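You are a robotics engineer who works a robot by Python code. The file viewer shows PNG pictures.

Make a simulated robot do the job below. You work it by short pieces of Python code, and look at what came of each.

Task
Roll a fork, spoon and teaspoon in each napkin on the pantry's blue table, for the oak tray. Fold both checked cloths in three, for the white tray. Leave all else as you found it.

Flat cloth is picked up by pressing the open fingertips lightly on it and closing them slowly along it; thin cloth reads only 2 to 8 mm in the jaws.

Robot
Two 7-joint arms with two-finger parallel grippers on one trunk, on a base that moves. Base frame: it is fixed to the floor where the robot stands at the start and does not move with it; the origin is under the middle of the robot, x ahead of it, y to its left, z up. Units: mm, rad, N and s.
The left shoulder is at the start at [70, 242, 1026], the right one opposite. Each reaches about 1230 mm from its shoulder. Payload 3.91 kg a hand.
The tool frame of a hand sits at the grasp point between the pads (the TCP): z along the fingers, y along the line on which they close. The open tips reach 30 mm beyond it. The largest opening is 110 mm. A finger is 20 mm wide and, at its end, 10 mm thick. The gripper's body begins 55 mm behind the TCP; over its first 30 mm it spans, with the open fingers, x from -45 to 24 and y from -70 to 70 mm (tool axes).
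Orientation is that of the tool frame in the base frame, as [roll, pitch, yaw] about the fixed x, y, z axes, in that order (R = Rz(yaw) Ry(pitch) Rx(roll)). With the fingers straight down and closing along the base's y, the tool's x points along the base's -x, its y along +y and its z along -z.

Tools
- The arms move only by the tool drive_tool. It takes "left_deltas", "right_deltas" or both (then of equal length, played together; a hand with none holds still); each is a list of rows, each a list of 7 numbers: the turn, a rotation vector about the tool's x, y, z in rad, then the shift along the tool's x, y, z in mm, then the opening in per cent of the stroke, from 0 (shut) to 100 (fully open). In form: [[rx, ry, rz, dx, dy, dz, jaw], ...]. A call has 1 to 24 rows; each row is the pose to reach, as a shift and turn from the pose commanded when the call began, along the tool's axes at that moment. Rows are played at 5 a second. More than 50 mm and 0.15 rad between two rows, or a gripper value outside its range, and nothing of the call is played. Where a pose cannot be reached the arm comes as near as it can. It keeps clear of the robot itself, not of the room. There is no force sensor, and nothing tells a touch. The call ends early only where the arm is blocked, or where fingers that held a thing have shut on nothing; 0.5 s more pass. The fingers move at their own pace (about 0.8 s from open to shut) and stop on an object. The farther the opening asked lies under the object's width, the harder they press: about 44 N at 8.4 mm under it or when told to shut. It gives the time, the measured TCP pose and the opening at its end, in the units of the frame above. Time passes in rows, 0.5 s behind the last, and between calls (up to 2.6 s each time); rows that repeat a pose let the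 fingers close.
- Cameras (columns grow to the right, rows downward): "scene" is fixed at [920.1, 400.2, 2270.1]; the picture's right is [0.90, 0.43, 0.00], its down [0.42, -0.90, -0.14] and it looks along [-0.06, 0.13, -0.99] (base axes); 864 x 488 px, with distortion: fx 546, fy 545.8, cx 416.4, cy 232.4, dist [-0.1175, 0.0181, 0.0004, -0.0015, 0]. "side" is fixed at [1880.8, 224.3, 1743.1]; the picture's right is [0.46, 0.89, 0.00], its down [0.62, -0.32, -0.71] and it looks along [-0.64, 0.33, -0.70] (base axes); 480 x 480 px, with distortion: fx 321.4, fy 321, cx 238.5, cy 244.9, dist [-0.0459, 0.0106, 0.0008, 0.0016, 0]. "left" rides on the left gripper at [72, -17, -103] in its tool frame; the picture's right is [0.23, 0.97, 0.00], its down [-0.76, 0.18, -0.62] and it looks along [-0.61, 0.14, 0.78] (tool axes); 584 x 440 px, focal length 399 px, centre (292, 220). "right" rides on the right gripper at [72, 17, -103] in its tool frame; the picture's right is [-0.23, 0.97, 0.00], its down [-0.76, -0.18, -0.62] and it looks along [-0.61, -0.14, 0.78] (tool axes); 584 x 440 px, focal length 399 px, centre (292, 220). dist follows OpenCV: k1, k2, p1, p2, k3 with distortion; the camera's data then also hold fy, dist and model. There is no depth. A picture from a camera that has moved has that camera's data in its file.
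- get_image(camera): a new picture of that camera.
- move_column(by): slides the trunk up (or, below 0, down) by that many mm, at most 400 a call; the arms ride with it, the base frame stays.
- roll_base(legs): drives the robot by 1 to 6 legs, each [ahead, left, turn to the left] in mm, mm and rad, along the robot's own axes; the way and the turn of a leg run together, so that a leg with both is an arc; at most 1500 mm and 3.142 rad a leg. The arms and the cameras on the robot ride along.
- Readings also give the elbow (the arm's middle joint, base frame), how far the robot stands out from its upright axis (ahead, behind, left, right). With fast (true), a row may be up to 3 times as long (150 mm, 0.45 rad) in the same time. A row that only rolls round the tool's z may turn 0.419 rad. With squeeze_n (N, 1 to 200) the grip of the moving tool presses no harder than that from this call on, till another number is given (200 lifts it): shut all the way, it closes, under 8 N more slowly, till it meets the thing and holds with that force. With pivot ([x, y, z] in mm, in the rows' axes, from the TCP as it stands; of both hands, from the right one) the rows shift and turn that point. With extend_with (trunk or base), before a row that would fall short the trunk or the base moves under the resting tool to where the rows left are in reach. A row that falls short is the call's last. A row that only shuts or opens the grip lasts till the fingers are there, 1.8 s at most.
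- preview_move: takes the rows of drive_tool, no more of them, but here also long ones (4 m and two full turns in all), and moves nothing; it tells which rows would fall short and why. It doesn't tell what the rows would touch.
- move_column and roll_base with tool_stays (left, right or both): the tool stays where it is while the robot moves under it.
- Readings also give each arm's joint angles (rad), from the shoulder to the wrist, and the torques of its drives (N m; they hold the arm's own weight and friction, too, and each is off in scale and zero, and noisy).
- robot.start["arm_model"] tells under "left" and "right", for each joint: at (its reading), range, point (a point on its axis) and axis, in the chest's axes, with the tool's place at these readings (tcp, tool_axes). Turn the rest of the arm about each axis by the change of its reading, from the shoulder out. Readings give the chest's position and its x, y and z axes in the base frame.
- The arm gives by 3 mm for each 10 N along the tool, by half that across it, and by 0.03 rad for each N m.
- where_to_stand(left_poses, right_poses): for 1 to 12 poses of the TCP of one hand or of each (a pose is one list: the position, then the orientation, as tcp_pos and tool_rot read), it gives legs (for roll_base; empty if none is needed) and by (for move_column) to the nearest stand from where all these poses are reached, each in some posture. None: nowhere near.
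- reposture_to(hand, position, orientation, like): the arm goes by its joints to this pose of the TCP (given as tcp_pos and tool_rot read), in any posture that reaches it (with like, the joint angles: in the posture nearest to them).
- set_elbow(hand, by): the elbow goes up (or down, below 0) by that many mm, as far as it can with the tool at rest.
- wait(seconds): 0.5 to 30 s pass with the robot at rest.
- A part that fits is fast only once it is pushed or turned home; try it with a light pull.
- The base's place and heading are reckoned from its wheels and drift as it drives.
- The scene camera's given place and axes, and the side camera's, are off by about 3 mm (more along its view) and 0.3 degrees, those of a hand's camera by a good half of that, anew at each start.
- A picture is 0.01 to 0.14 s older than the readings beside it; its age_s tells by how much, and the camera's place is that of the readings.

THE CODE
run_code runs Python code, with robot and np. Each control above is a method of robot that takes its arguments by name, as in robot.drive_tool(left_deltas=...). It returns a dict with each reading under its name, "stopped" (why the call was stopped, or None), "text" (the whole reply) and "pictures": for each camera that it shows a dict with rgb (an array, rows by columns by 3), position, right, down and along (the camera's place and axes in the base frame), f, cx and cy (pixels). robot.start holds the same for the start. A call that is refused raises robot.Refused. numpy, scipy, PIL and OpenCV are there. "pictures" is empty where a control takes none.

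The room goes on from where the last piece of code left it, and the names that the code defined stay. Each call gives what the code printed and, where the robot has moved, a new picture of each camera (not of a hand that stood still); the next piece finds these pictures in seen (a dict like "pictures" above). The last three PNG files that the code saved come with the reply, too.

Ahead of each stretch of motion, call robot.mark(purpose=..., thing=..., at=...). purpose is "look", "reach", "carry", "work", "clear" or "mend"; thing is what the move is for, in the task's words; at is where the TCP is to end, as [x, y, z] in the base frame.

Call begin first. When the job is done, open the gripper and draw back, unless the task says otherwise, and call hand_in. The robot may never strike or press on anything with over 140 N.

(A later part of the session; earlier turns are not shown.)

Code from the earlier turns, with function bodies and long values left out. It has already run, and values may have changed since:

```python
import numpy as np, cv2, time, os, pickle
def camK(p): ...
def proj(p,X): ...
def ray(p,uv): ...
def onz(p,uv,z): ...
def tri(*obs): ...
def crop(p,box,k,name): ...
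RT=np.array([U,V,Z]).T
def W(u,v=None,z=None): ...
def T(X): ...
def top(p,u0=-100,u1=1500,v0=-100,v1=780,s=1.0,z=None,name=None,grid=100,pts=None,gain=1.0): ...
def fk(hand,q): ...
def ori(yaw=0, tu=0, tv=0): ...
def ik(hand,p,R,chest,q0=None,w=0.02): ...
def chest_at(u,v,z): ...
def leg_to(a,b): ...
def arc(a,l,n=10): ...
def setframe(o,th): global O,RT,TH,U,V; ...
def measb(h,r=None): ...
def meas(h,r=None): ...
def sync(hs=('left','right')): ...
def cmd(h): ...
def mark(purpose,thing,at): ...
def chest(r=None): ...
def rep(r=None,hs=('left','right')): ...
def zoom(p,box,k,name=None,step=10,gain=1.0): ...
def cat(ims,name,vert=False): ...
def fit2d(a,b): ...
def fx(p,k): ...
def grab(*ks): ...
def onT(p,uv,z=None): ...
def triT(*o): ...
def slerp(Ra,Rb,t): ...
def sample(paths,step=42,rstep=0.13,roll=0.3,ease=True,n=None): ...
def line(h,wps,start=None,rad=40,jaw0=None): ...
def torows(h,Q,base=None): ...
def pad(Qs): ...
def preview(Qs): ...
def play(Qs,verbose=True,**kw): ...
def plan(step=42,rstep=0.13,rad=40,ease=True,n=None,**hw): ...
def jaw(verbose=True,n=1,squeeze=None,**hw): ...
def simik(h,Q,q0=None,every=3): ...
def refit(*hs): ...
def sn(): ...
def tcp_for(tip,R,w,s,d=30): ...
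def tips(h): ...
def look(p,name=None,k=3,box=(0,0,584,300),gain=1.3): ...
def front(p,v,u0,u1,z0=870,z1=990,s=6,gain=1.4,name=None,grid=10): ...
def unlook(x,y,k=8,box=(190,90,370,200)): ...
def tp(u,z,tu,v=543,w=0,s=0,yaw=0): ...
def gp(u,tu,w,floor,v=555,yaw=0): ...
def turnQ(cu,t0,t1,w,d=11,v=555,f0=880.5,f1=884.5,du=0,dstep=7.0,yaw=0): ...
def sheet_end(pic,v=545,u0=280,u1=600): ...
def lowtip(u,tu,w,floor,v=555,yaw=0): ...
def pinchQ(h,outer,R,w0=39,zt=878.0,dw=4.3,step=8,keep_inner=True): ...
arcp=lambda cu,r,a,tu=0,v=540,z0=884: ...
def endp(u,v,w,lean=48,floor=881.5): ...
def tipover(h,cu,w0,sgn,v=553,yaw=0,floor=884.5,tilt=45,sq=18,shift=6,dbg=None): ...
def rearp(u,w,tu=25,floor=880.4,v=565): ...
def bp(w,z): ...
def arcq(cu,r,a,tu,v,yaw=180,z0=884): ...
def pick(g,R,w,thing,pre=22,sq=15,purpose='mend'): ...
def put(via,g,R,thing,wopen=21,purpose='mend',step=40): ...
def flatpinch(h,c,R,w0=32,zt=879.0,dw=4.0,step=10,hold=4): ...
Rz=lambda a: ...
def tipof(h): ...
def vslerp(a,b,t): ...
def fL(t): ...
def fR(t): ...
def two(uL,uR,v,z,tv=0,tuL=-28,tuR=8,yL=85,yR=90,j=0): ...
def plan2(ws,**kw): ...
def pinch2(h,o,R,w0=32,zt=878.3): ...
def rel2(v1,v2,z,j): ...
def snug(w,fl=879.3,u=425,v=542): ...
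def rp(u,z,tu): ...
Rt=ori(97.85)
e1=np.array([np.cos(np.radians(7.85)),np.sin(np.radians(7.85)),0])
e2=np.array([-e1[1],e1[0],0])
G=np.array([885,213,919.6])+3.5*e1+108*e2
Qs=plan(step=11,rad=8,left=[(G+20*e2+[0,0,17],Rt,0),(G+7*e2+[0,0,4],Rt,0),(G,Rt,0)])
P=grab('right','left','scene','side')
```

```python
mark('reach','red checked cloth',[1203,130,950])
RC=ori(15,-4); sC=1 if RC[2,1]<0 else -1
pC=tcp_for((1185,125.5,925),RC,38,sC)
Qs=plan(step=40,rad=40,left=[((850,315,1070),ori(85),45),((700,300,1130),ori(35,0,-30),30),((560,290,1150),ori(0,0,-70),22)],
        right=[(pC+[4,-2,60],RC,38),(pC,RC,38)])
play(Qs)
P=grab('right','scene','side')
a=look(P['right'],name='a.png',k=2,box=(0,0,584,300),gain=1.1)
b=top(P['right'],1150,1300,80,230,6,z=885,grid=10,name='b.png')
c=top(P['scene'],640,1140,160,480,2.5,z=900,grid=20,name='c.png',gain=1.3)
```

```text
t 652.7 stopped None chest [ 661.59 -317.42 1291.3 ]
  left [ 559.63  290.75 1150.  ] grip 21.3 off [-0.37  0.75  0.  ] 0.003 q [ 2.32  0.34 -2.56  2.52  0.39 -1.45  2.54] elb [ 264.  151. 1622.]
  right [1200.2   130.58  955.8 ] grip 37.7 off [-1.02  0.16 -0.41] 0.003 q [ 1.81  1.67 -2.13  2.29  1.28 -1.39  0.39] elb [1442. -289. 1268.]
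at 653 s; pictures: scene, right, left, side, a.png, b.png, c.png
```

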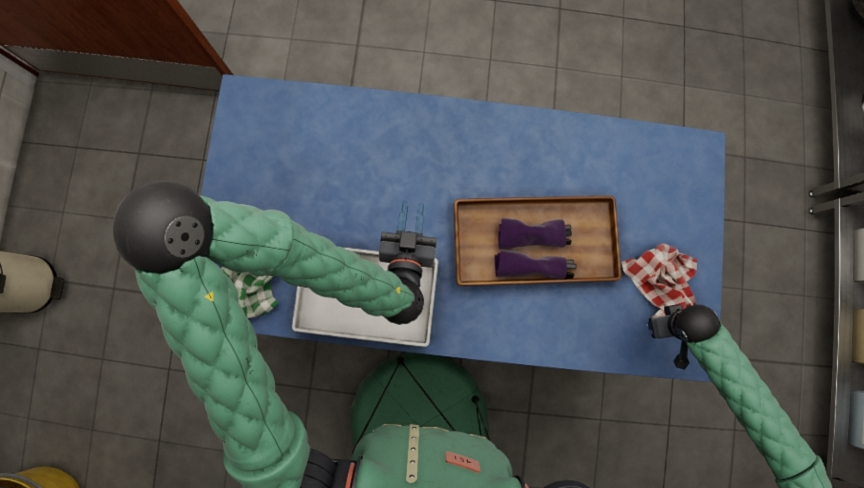

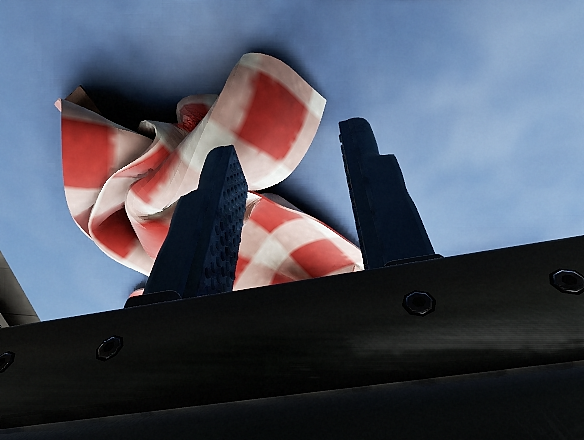

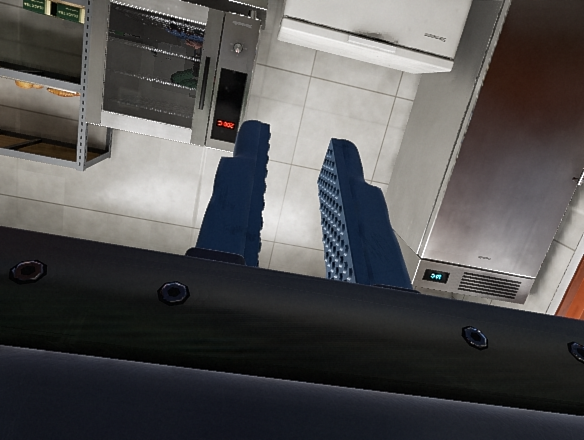

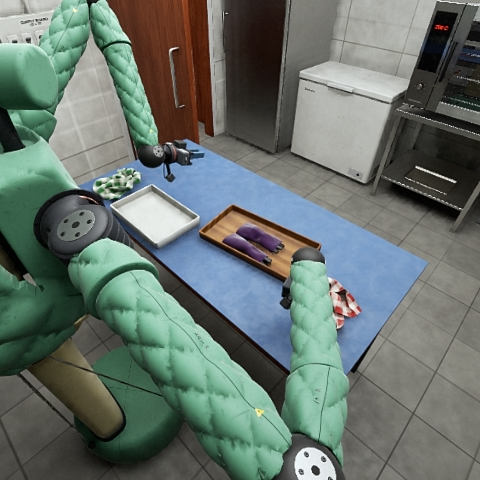

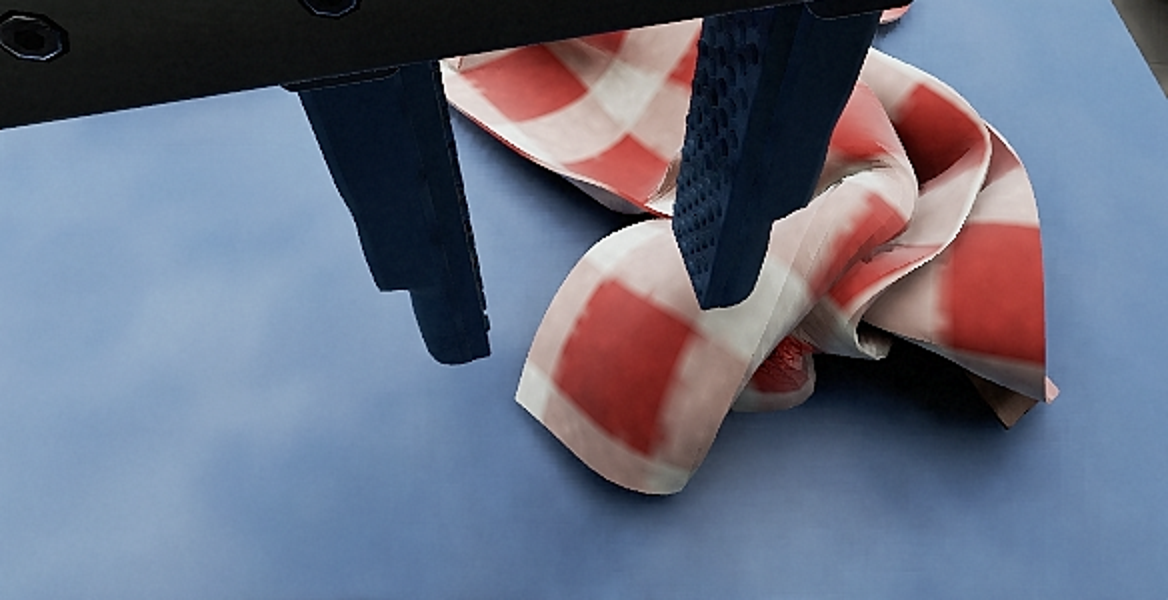

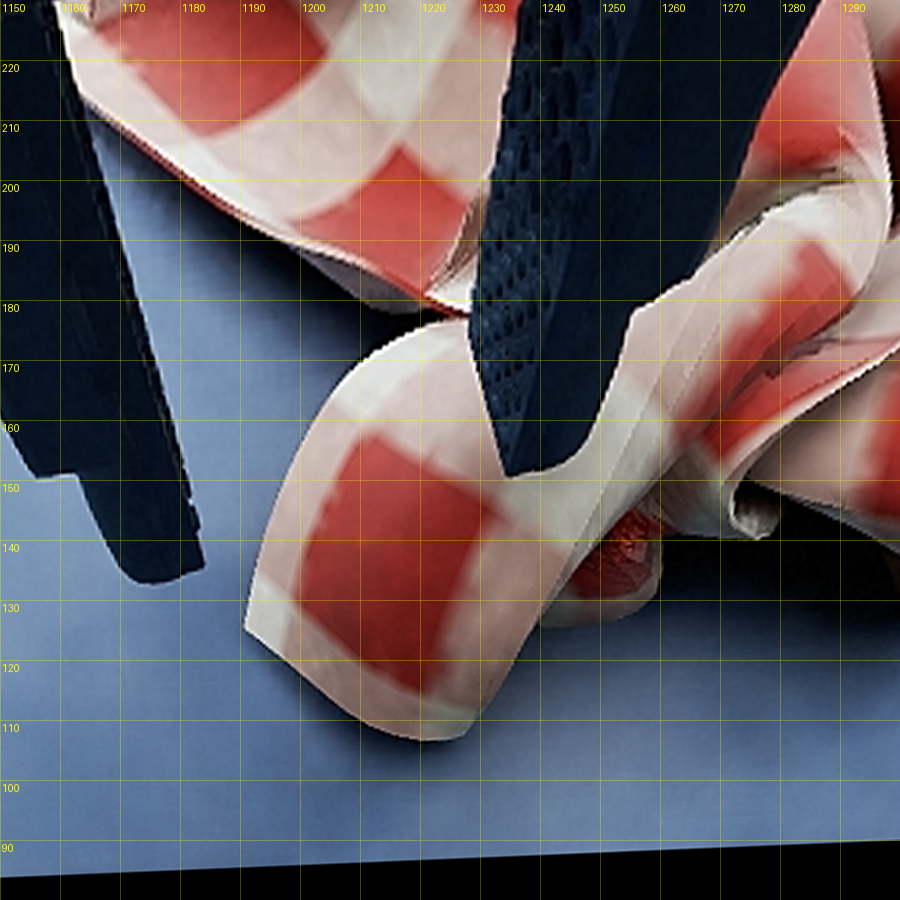

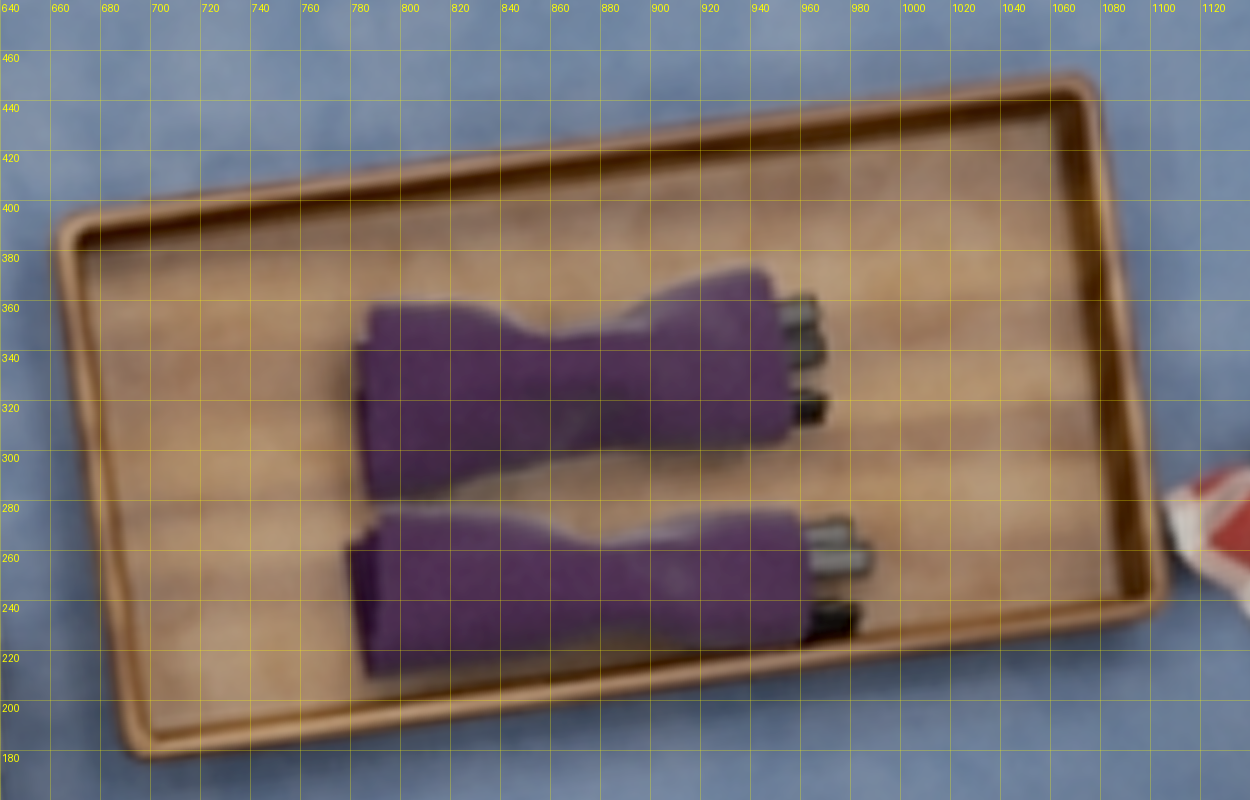

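```python
mark('reach','red checked cloth',[1210,131,909])
Q=pinchQ('right',(1185.5,124.3),RC,w0=35,zt=878.3,step=11)
play({'right':Q},squeeze_n=20)
pr,Rr=cmd('right')
mark('carry','red checked cloth',[760,470,1420])
play({'right':[(pr+[0,0,z_],Rr,0) for z_ in (6,18,36,55)]})
P=grab('right','side')
a=look(P['right'],name='a.png',k=2,box=(0,0,584,300),gain=1.1)
```

```text
t 656.6 stopped None chest [ 661.   -318.16 1291.3 ]
  right [1209.57  132.52  913.1 ] grip 2.9 off [-1.11  0.9   3.62] 0.006 q [ 1.74  1.64 -2.15  2.25  1.22 -1.3   0.39] elb [1443. -275. 1271.]
t 658.0 stopped None chest [ 662.13 -317.41 1291.2 ]
  right [1210.32  132.24  963.9 ] grip 2.6 off [-0.36  0.62 -0.58] 0.003 q [ 1.76  1.68 -2.06  2.28  1.29 -1.4   0.36] elb [1442. -294. 1270.]
at 658 s; pictures: scene, right, side, a.png
```

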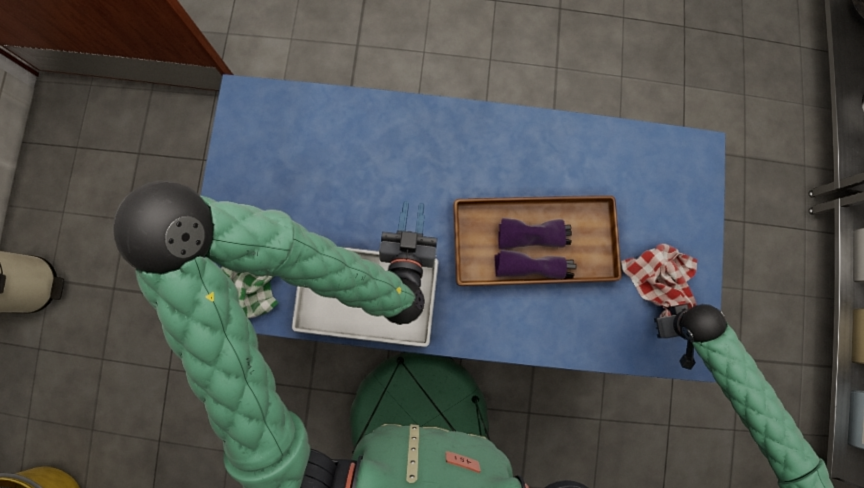

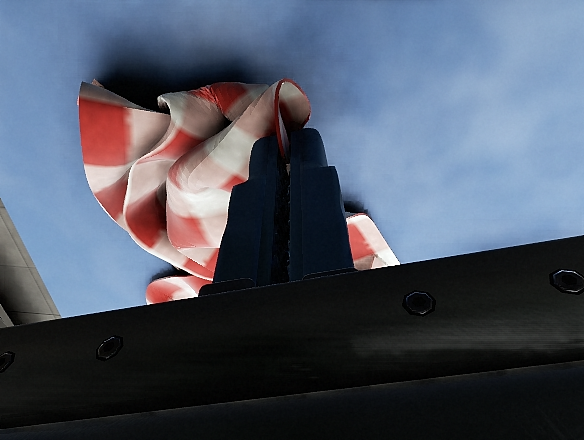

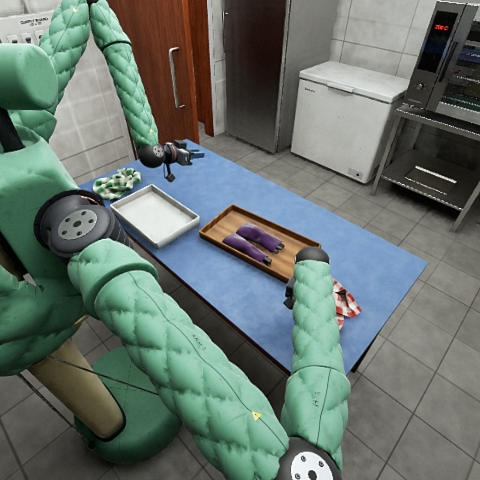

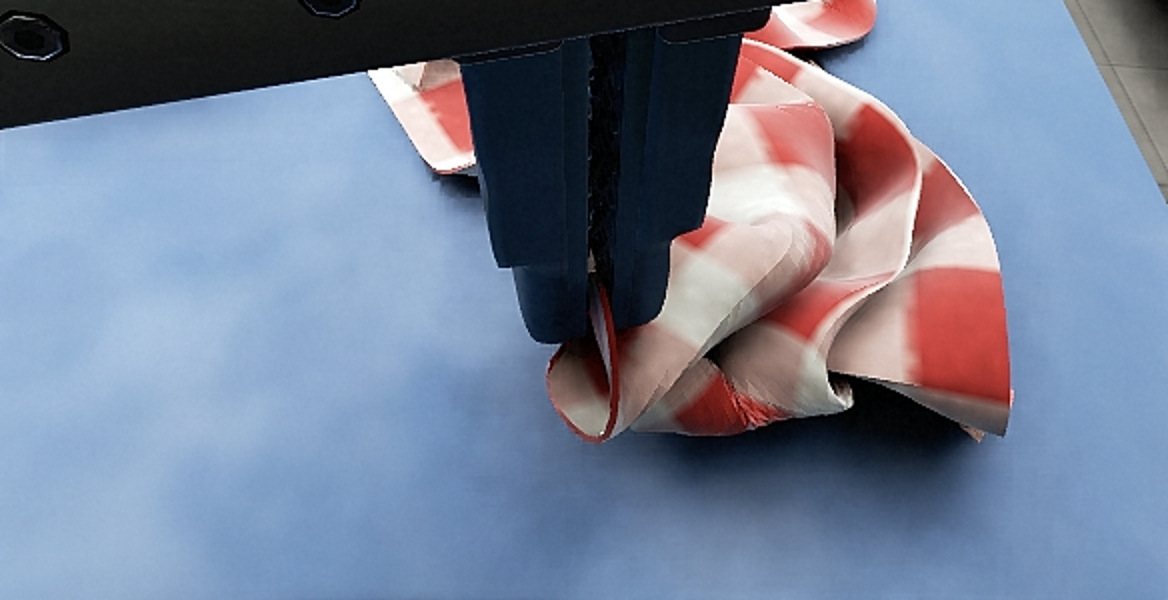

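```python
play(plan(step=42,rad=60,right=[((1215,200,1200),ori(15),0),((1190,330,1400),ori(15),0),((1140,420,1450),ori(15),0)]))
P=grab('right','side','scene','left')
a=zoom(P['side'],(200,40,440,340),4,name='a.png',step=20,gain=1.2)
```

```text
t 662.2 stopped None chest [ 660.83 -314.04 1290.8 ]
  right [1139.24  420.25 1449.3 ] grip 2.6 off [-0.76  0.25 -0.7 ] 0.003 q [ 2.13  1.02 -1.68  1.56  1.86 -1.94  0.29] elb [1350.   -3. 1455.]
at 665 s; pictures: scene, right, side, a.png
```

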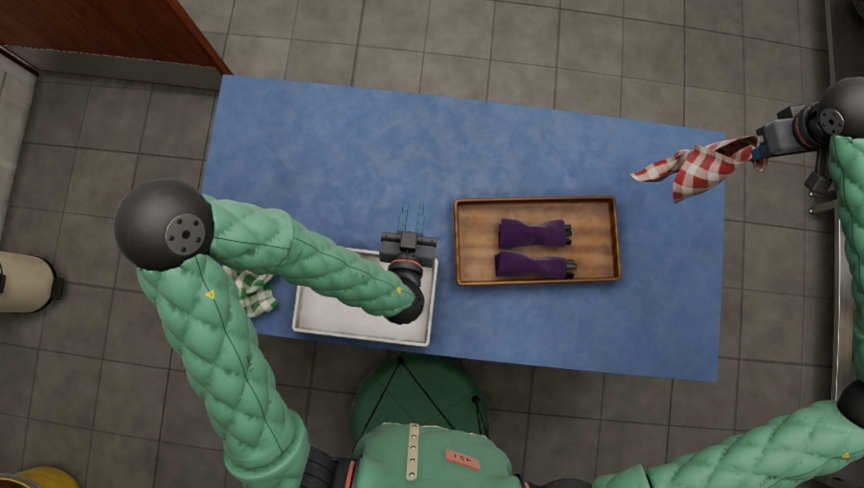

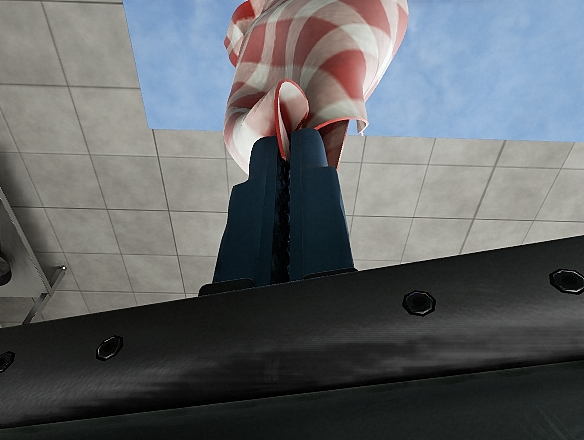

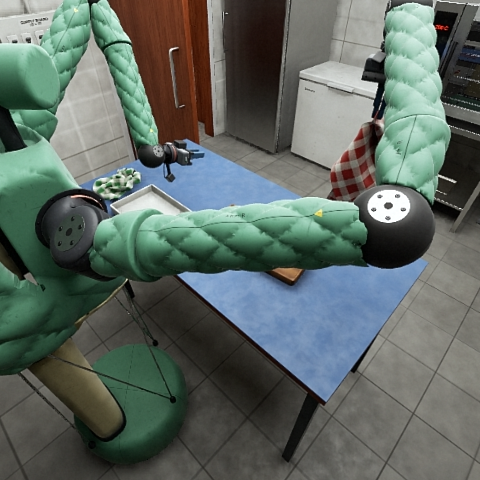

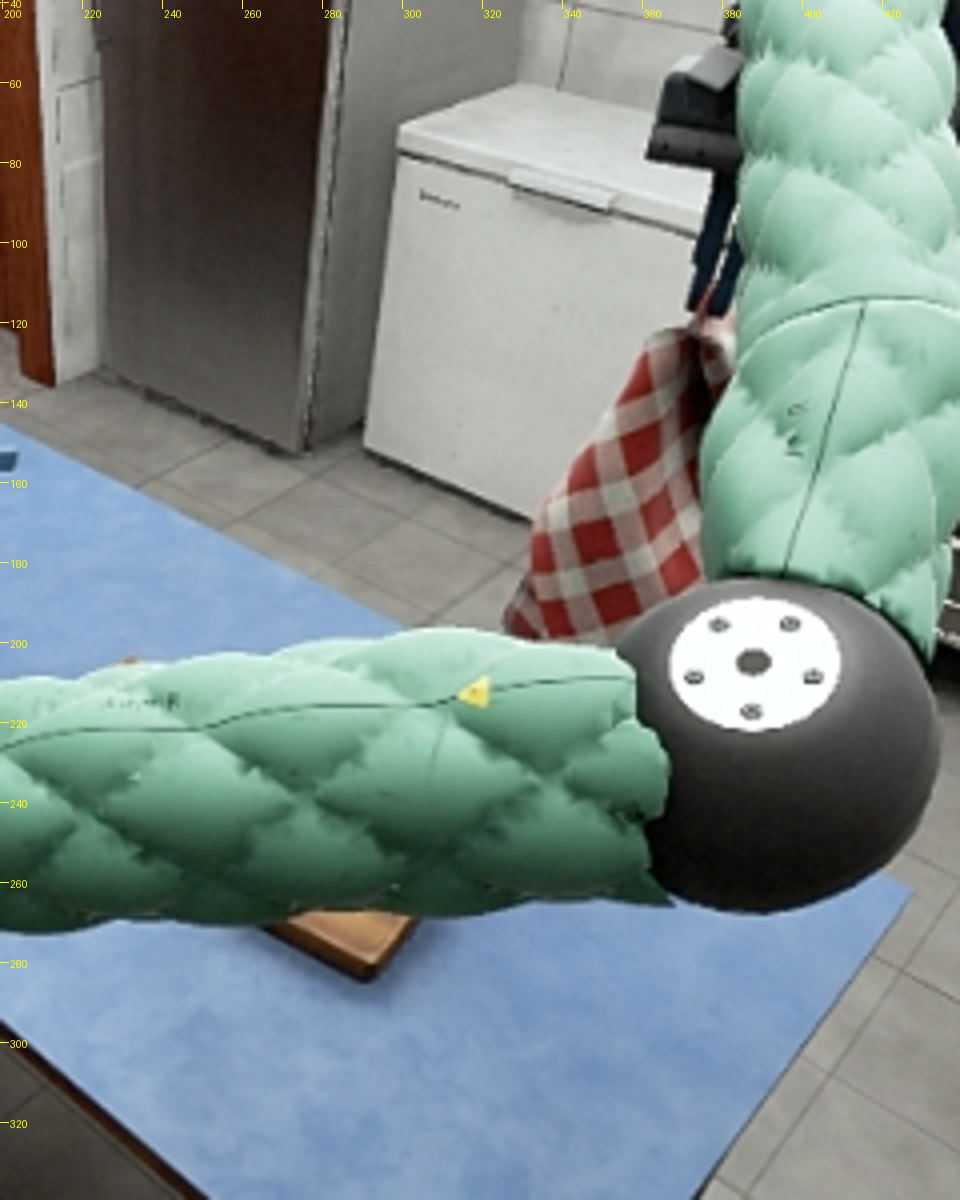

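```python
a=zoom(P['scene'],(620,115,790,215),8,name='a.png',step=10,gain=1.3)
for px in [(631,176),(674,202)]:
    print(px,[onT(P['scene'],px,z=z_).round(0).tolist() for z_ in (900,950,1000,1050,1100,1150,1200)])
print(T(P['scene']['position']),T(P['side']['position']))
```

```text
(631, 176) [[1119.0, 510.0, 900.0], [1100.0, 495.0, 950.0], [1081.0, 480.0, 1000.0], [1062.0, 465.0, 1050.0], [1043.0, 450.0, 1100.0], [1024.0, 435.0, 1150.0], [1005.0, 421.0, 1200.0]]
(674, 202) [[1240.0, 454.0, 900.0], [1217.0, 441.0, 950.0], [1193.0, 429.0, 1000.0], [1170.0, 416.0, 1050.0], [1147.0, 403.0, 1100.0], [1123.0, 390.0, 1150.0], [1100.0, 377.0, 1200.0]]
[ 598.09  103.44 2270.1 ] [1451.26 -371.93 1743.1 ]
at 665 s; pictures: a.png
```

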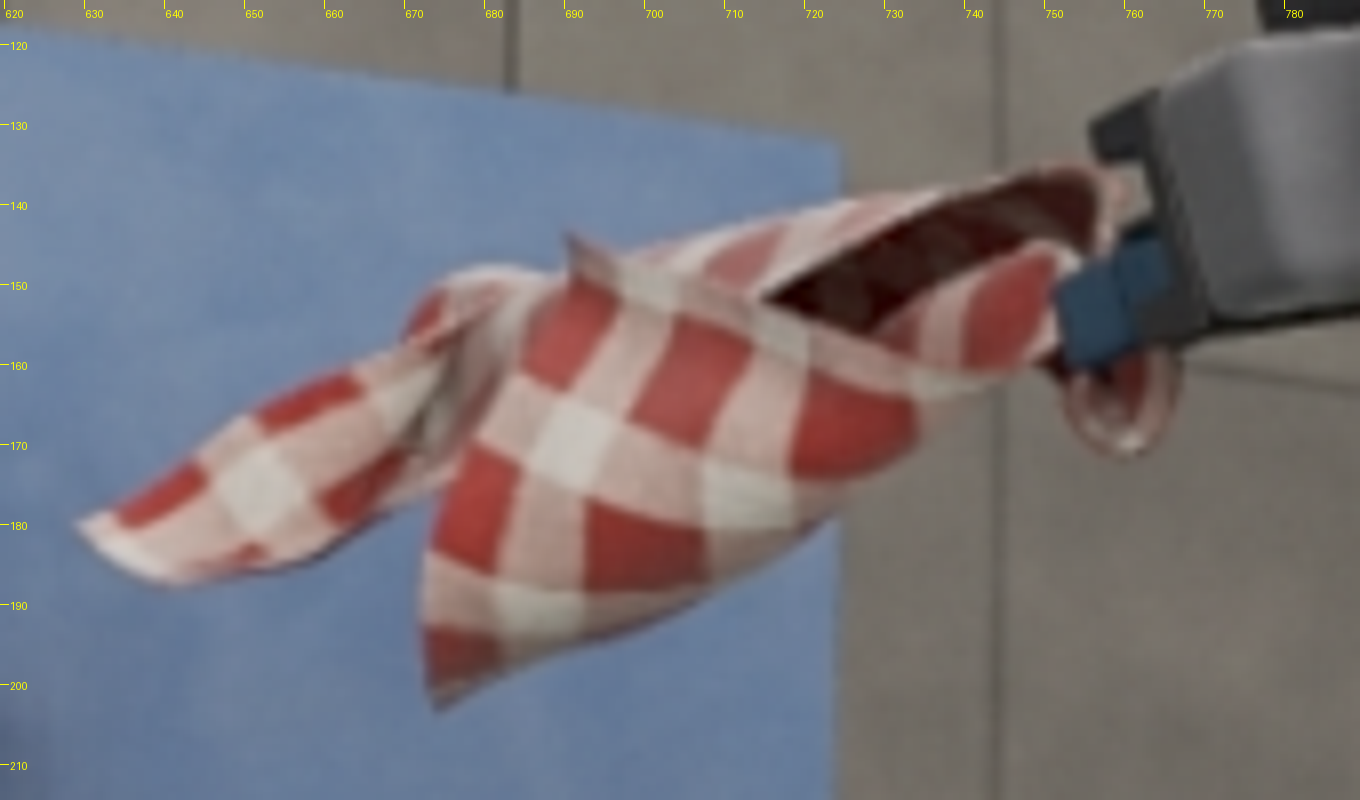

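```python
play(plan(step=38,rad=60,right=[((1000,510,1460),ori(15),0),((650,500,1450),ori(15),0)]))
robot.wait(seconds=0.5)
P=grab('right','side','scene','left')
a=cat([zoom(P['side'],(230,30,350,220),5,step=10,gain=1.2),zoom(P['scene'],(400,0,540,160),6,step=10,gain=1.3)],'a.png')
b=look(P['left'],name='b.png',k=2,box=(0,0,584,320),gain=1.1)
```

```text
t 672.1 stopped None chest [ 657.08 -312.64 1291.4 ]
  right [ 649.21  499.6  1450.7 ] grip 2.6 off [-0.79 -0.4   0.7 ] 0.003 q [ 2.1   0.32 -1.69  1.33  2.04 -1.73  0.74] elb [1045.  194. 1552.]
at 675 s; pictures: scene, right, side, a.png, b.png
```

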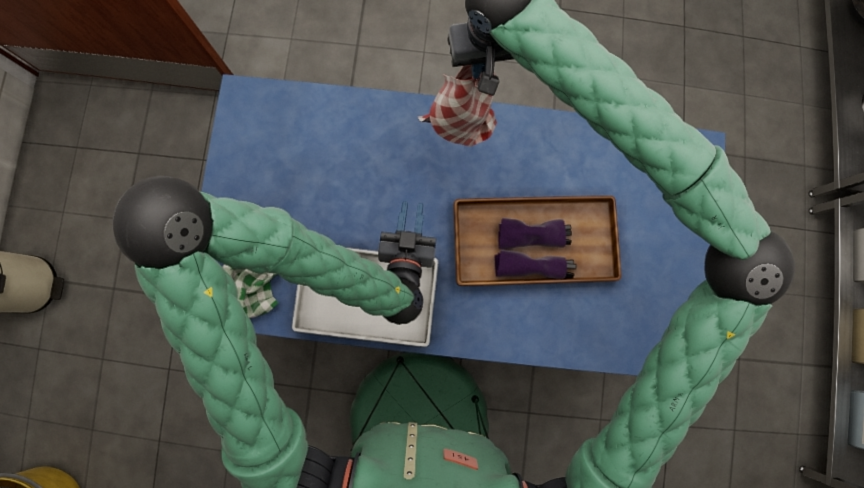

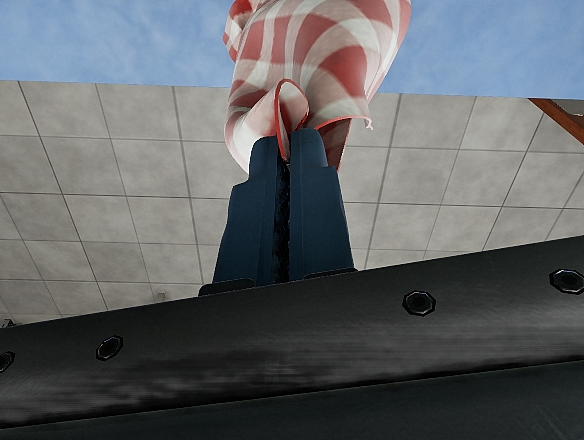

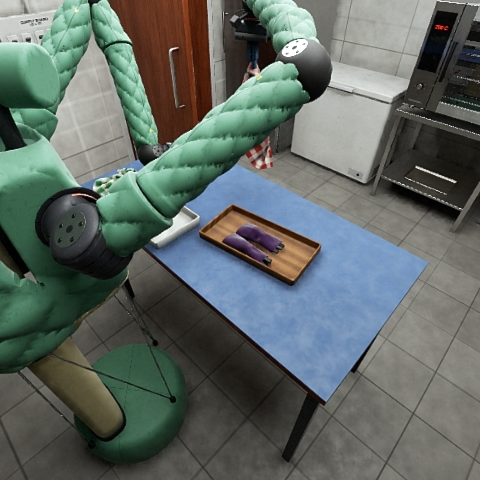

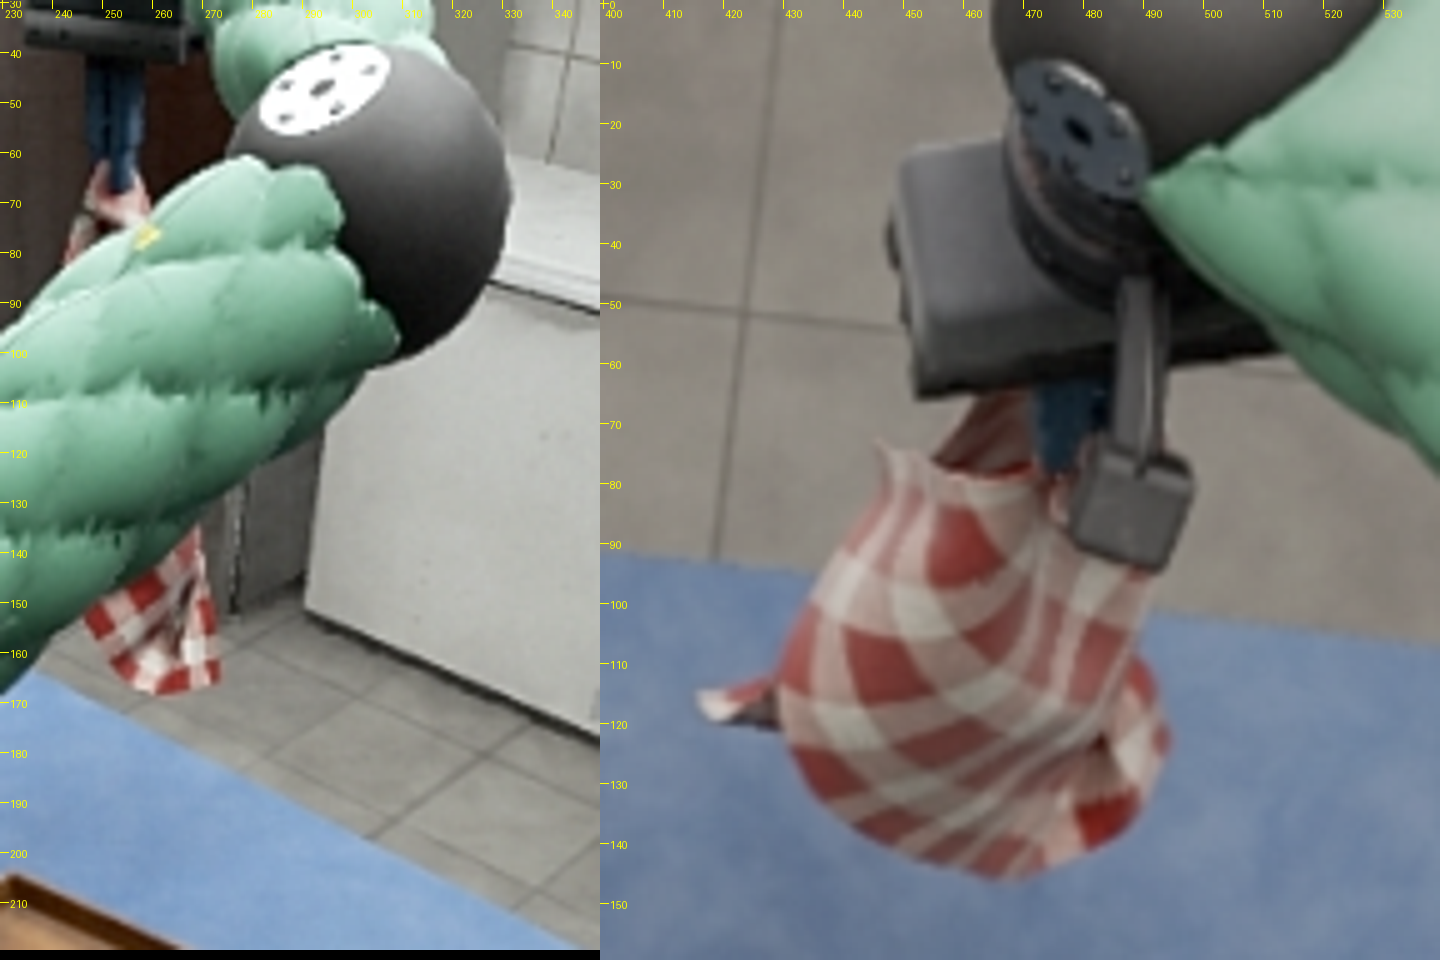

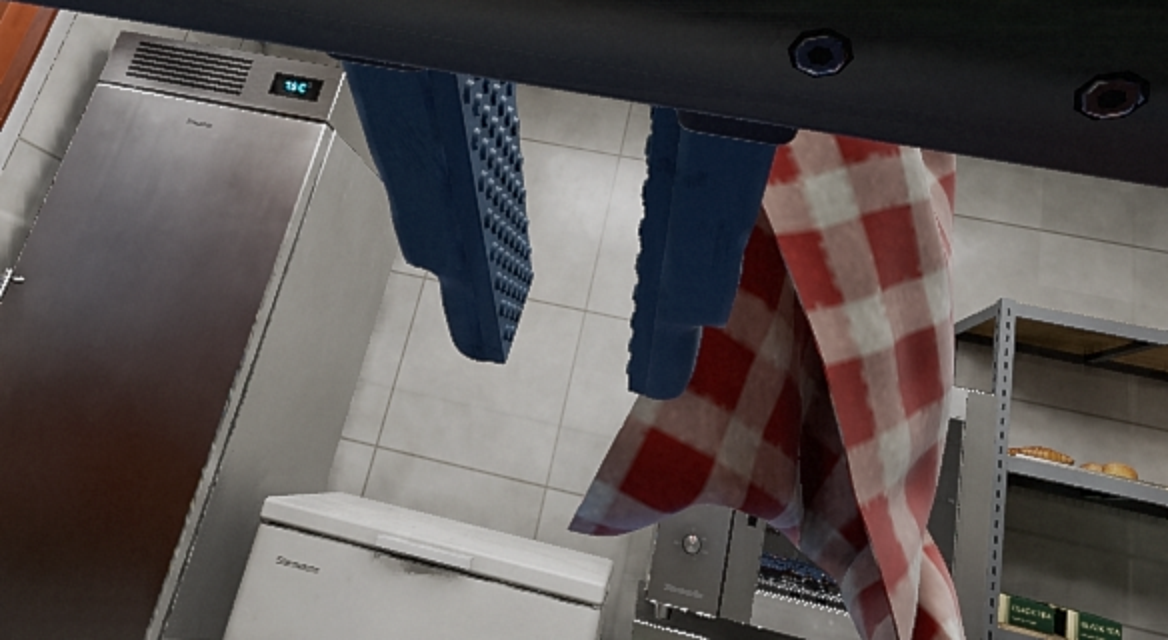

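```python
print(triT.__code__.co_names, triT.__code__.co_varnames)
def shifted(pic,d):
    q=dict(pic); q['position']=np.array(pic['position'])+RT@np.array(d,float); return q
d=np.array([649.21,499.6,1450.7])-np.array([1139.24,420.25,1449.3])
So=shifted(P['scene'],d)
print('A',triT((P['scene'],(415.5,115)),(P['left'],(299.5,54.5))))
print('A3',triT((P['scene'],(415.5,115)),(So,(629,180))))
print('B',triT((P['scene'],(445,72.5)),(So,(690.3,143.3))))
print('B r',triT((P['scene'],(445,72.5)),(P['right'],(371,131))))
print('low side',[onT(P['side'],(260,168),z=z_).round(0) for z_ in (950,1000,1050,1100)])
a=zoom(P['right'],(200,0,430,190),5,name='a.png',step=20,gain=1.2)
b=zoom(P['left'],(80,0,330,270),4,name='b.png',step=20,gain=1.5).rotate(180); b.save('b.png')
```

```text
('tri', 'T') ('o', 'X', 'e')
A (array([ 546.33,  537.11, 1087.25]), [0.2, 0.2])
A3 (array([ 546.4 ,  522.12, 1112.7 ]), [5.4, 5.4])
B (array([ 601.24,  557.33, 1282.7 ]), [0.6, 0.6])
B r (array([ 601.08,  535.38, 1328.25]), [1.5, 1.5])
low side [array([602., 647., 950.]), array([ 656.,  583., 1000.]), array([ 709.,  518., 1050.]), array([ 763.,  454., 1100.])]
at 675 s; pictures: a.png, b.png
```

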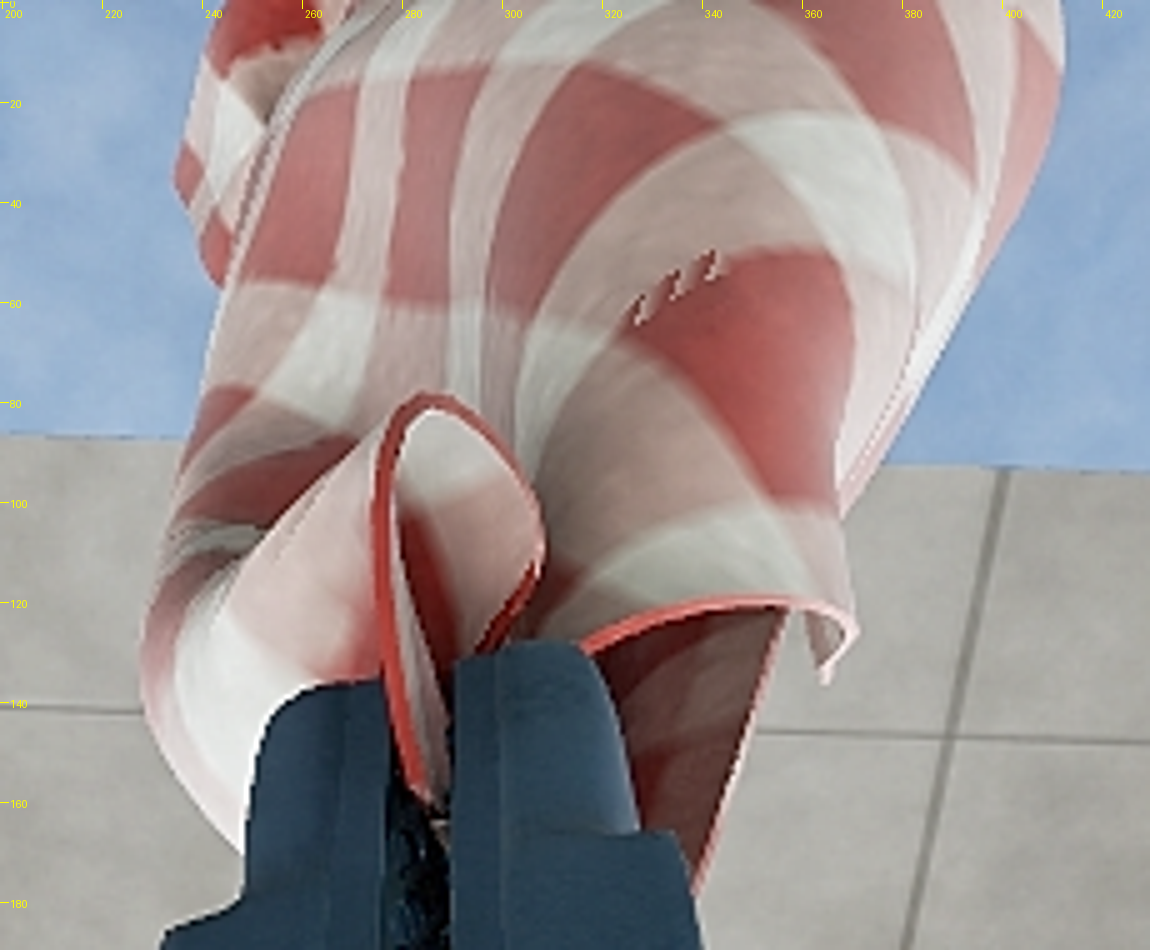

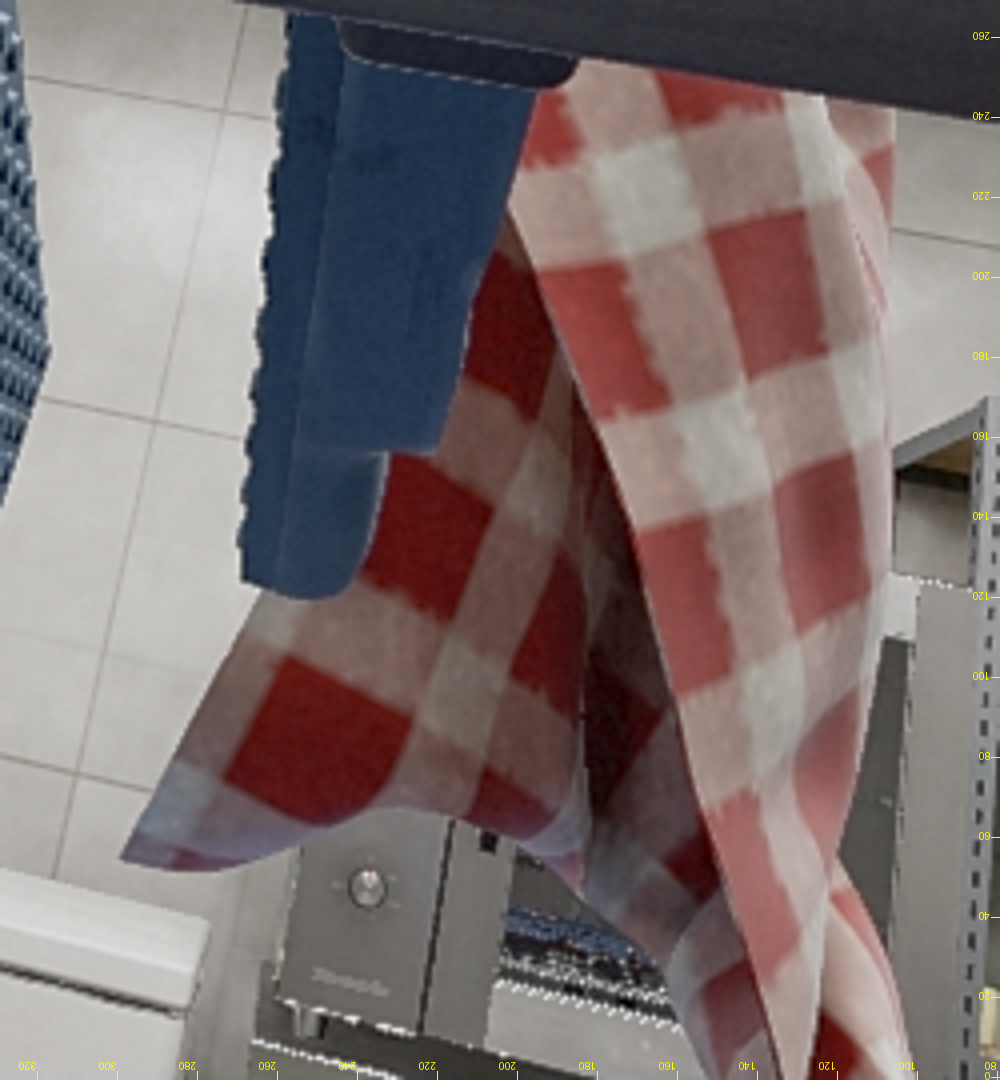

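```python
mark('reach','red checked cloth',[600,438,1285])
RB=Rz(-75)@ori(0,0,-80)
print(RB.round(2))
Bp=np.array([607,439,1283.])
pre=Bp-135*RB[:,2]+[0,0,5]
Qs=plan(step=30,rstep=0.12,rad=40,left=[((500,330,1240),Rz(-35)@ori(0,0,-76),24),(pre,RB,26)],right=[((650,500,1450),ori(120),0)])
print(len(Qs['left'])); r=preview(Qs)
```

```text
[[-0.17 -0.26  0.95]
 [-0.04  0.97  0.25]
 [-0.98  0.   -0.17]]
17
left hand would fall short: row 1, 2, 3, 4, 5, 6 (row 1: joint 3, 4 at its end (1 is at the shoulder); short by 6.0 mm and 0.035 rad; another posture of the arm reaches the last pose; with extend_with the robot looks for a place from which the rows are in reach)
at 677 s; pictures: scene, side
```

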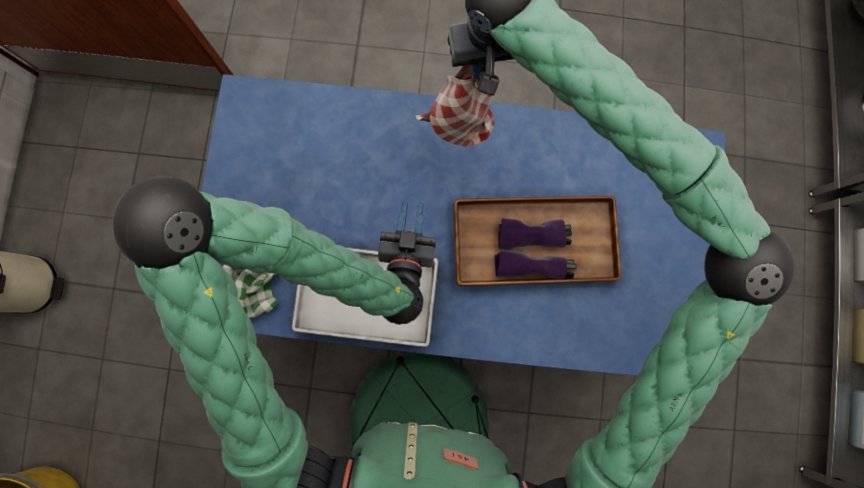

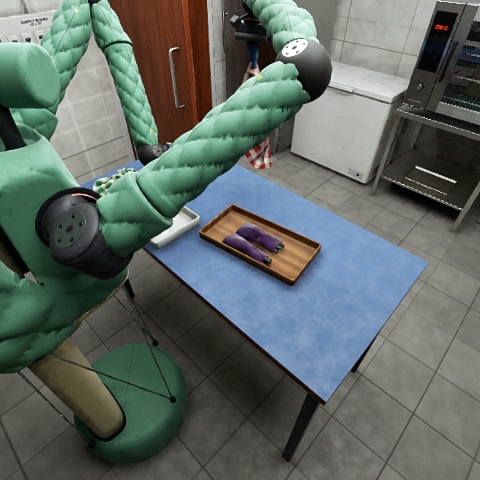

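```python
Qs=plan(step=30,rstep=0.12,rad=40,left=[((525,345,1180),Rz(-12)@ori(0,0,-66),24),((490,385,1250),Rz(-48)@ori(0,0,-72),25),(pre,RB,26)],right=[((650,500,1450),ori(120),0)])
print(len(Qs['left'])); r=preview(Qs)
if 'every row' in r['text']:
    play(Qs)
    robot.wait(seconds=0.5)
    P=grab('right','side','scene','left')
    a=cat([zoom(P['side'],(180,30,330,220),5,step=10,gain=1.2),zoom(P['scene'],(380,20,540,180),6,step=10,gain=1.3)],'a.png')
    b=look(P['left'],name='b.png',k=2,box=(0,0,584,320),gain=1.1)
```

```text
17
every row is in reach
t 682.8 stopped None chest [ 653.94 -312.75 1290.9 ]
  left [ 479.2   404.61 1311.9 ] grip 24.4 off [0.62 0.02 0.46] 0.002 q [ 2.22  1.09 -2.24  2.04  0.22  0.44  1.48] elb [ -45.   -8. 1440.]
  right [ 650.15  499.25 1450.7 ] grip 2.6 off [ 0.15 -0.75  0.7 ] 0.000 q [ 2.02  0.33 -1.56  1.34  1.94 -1.8  -1.06] elb [1052.  209. 1517.]
at 684 s; pictures: scene, right, left, side, a.png, b.png
```

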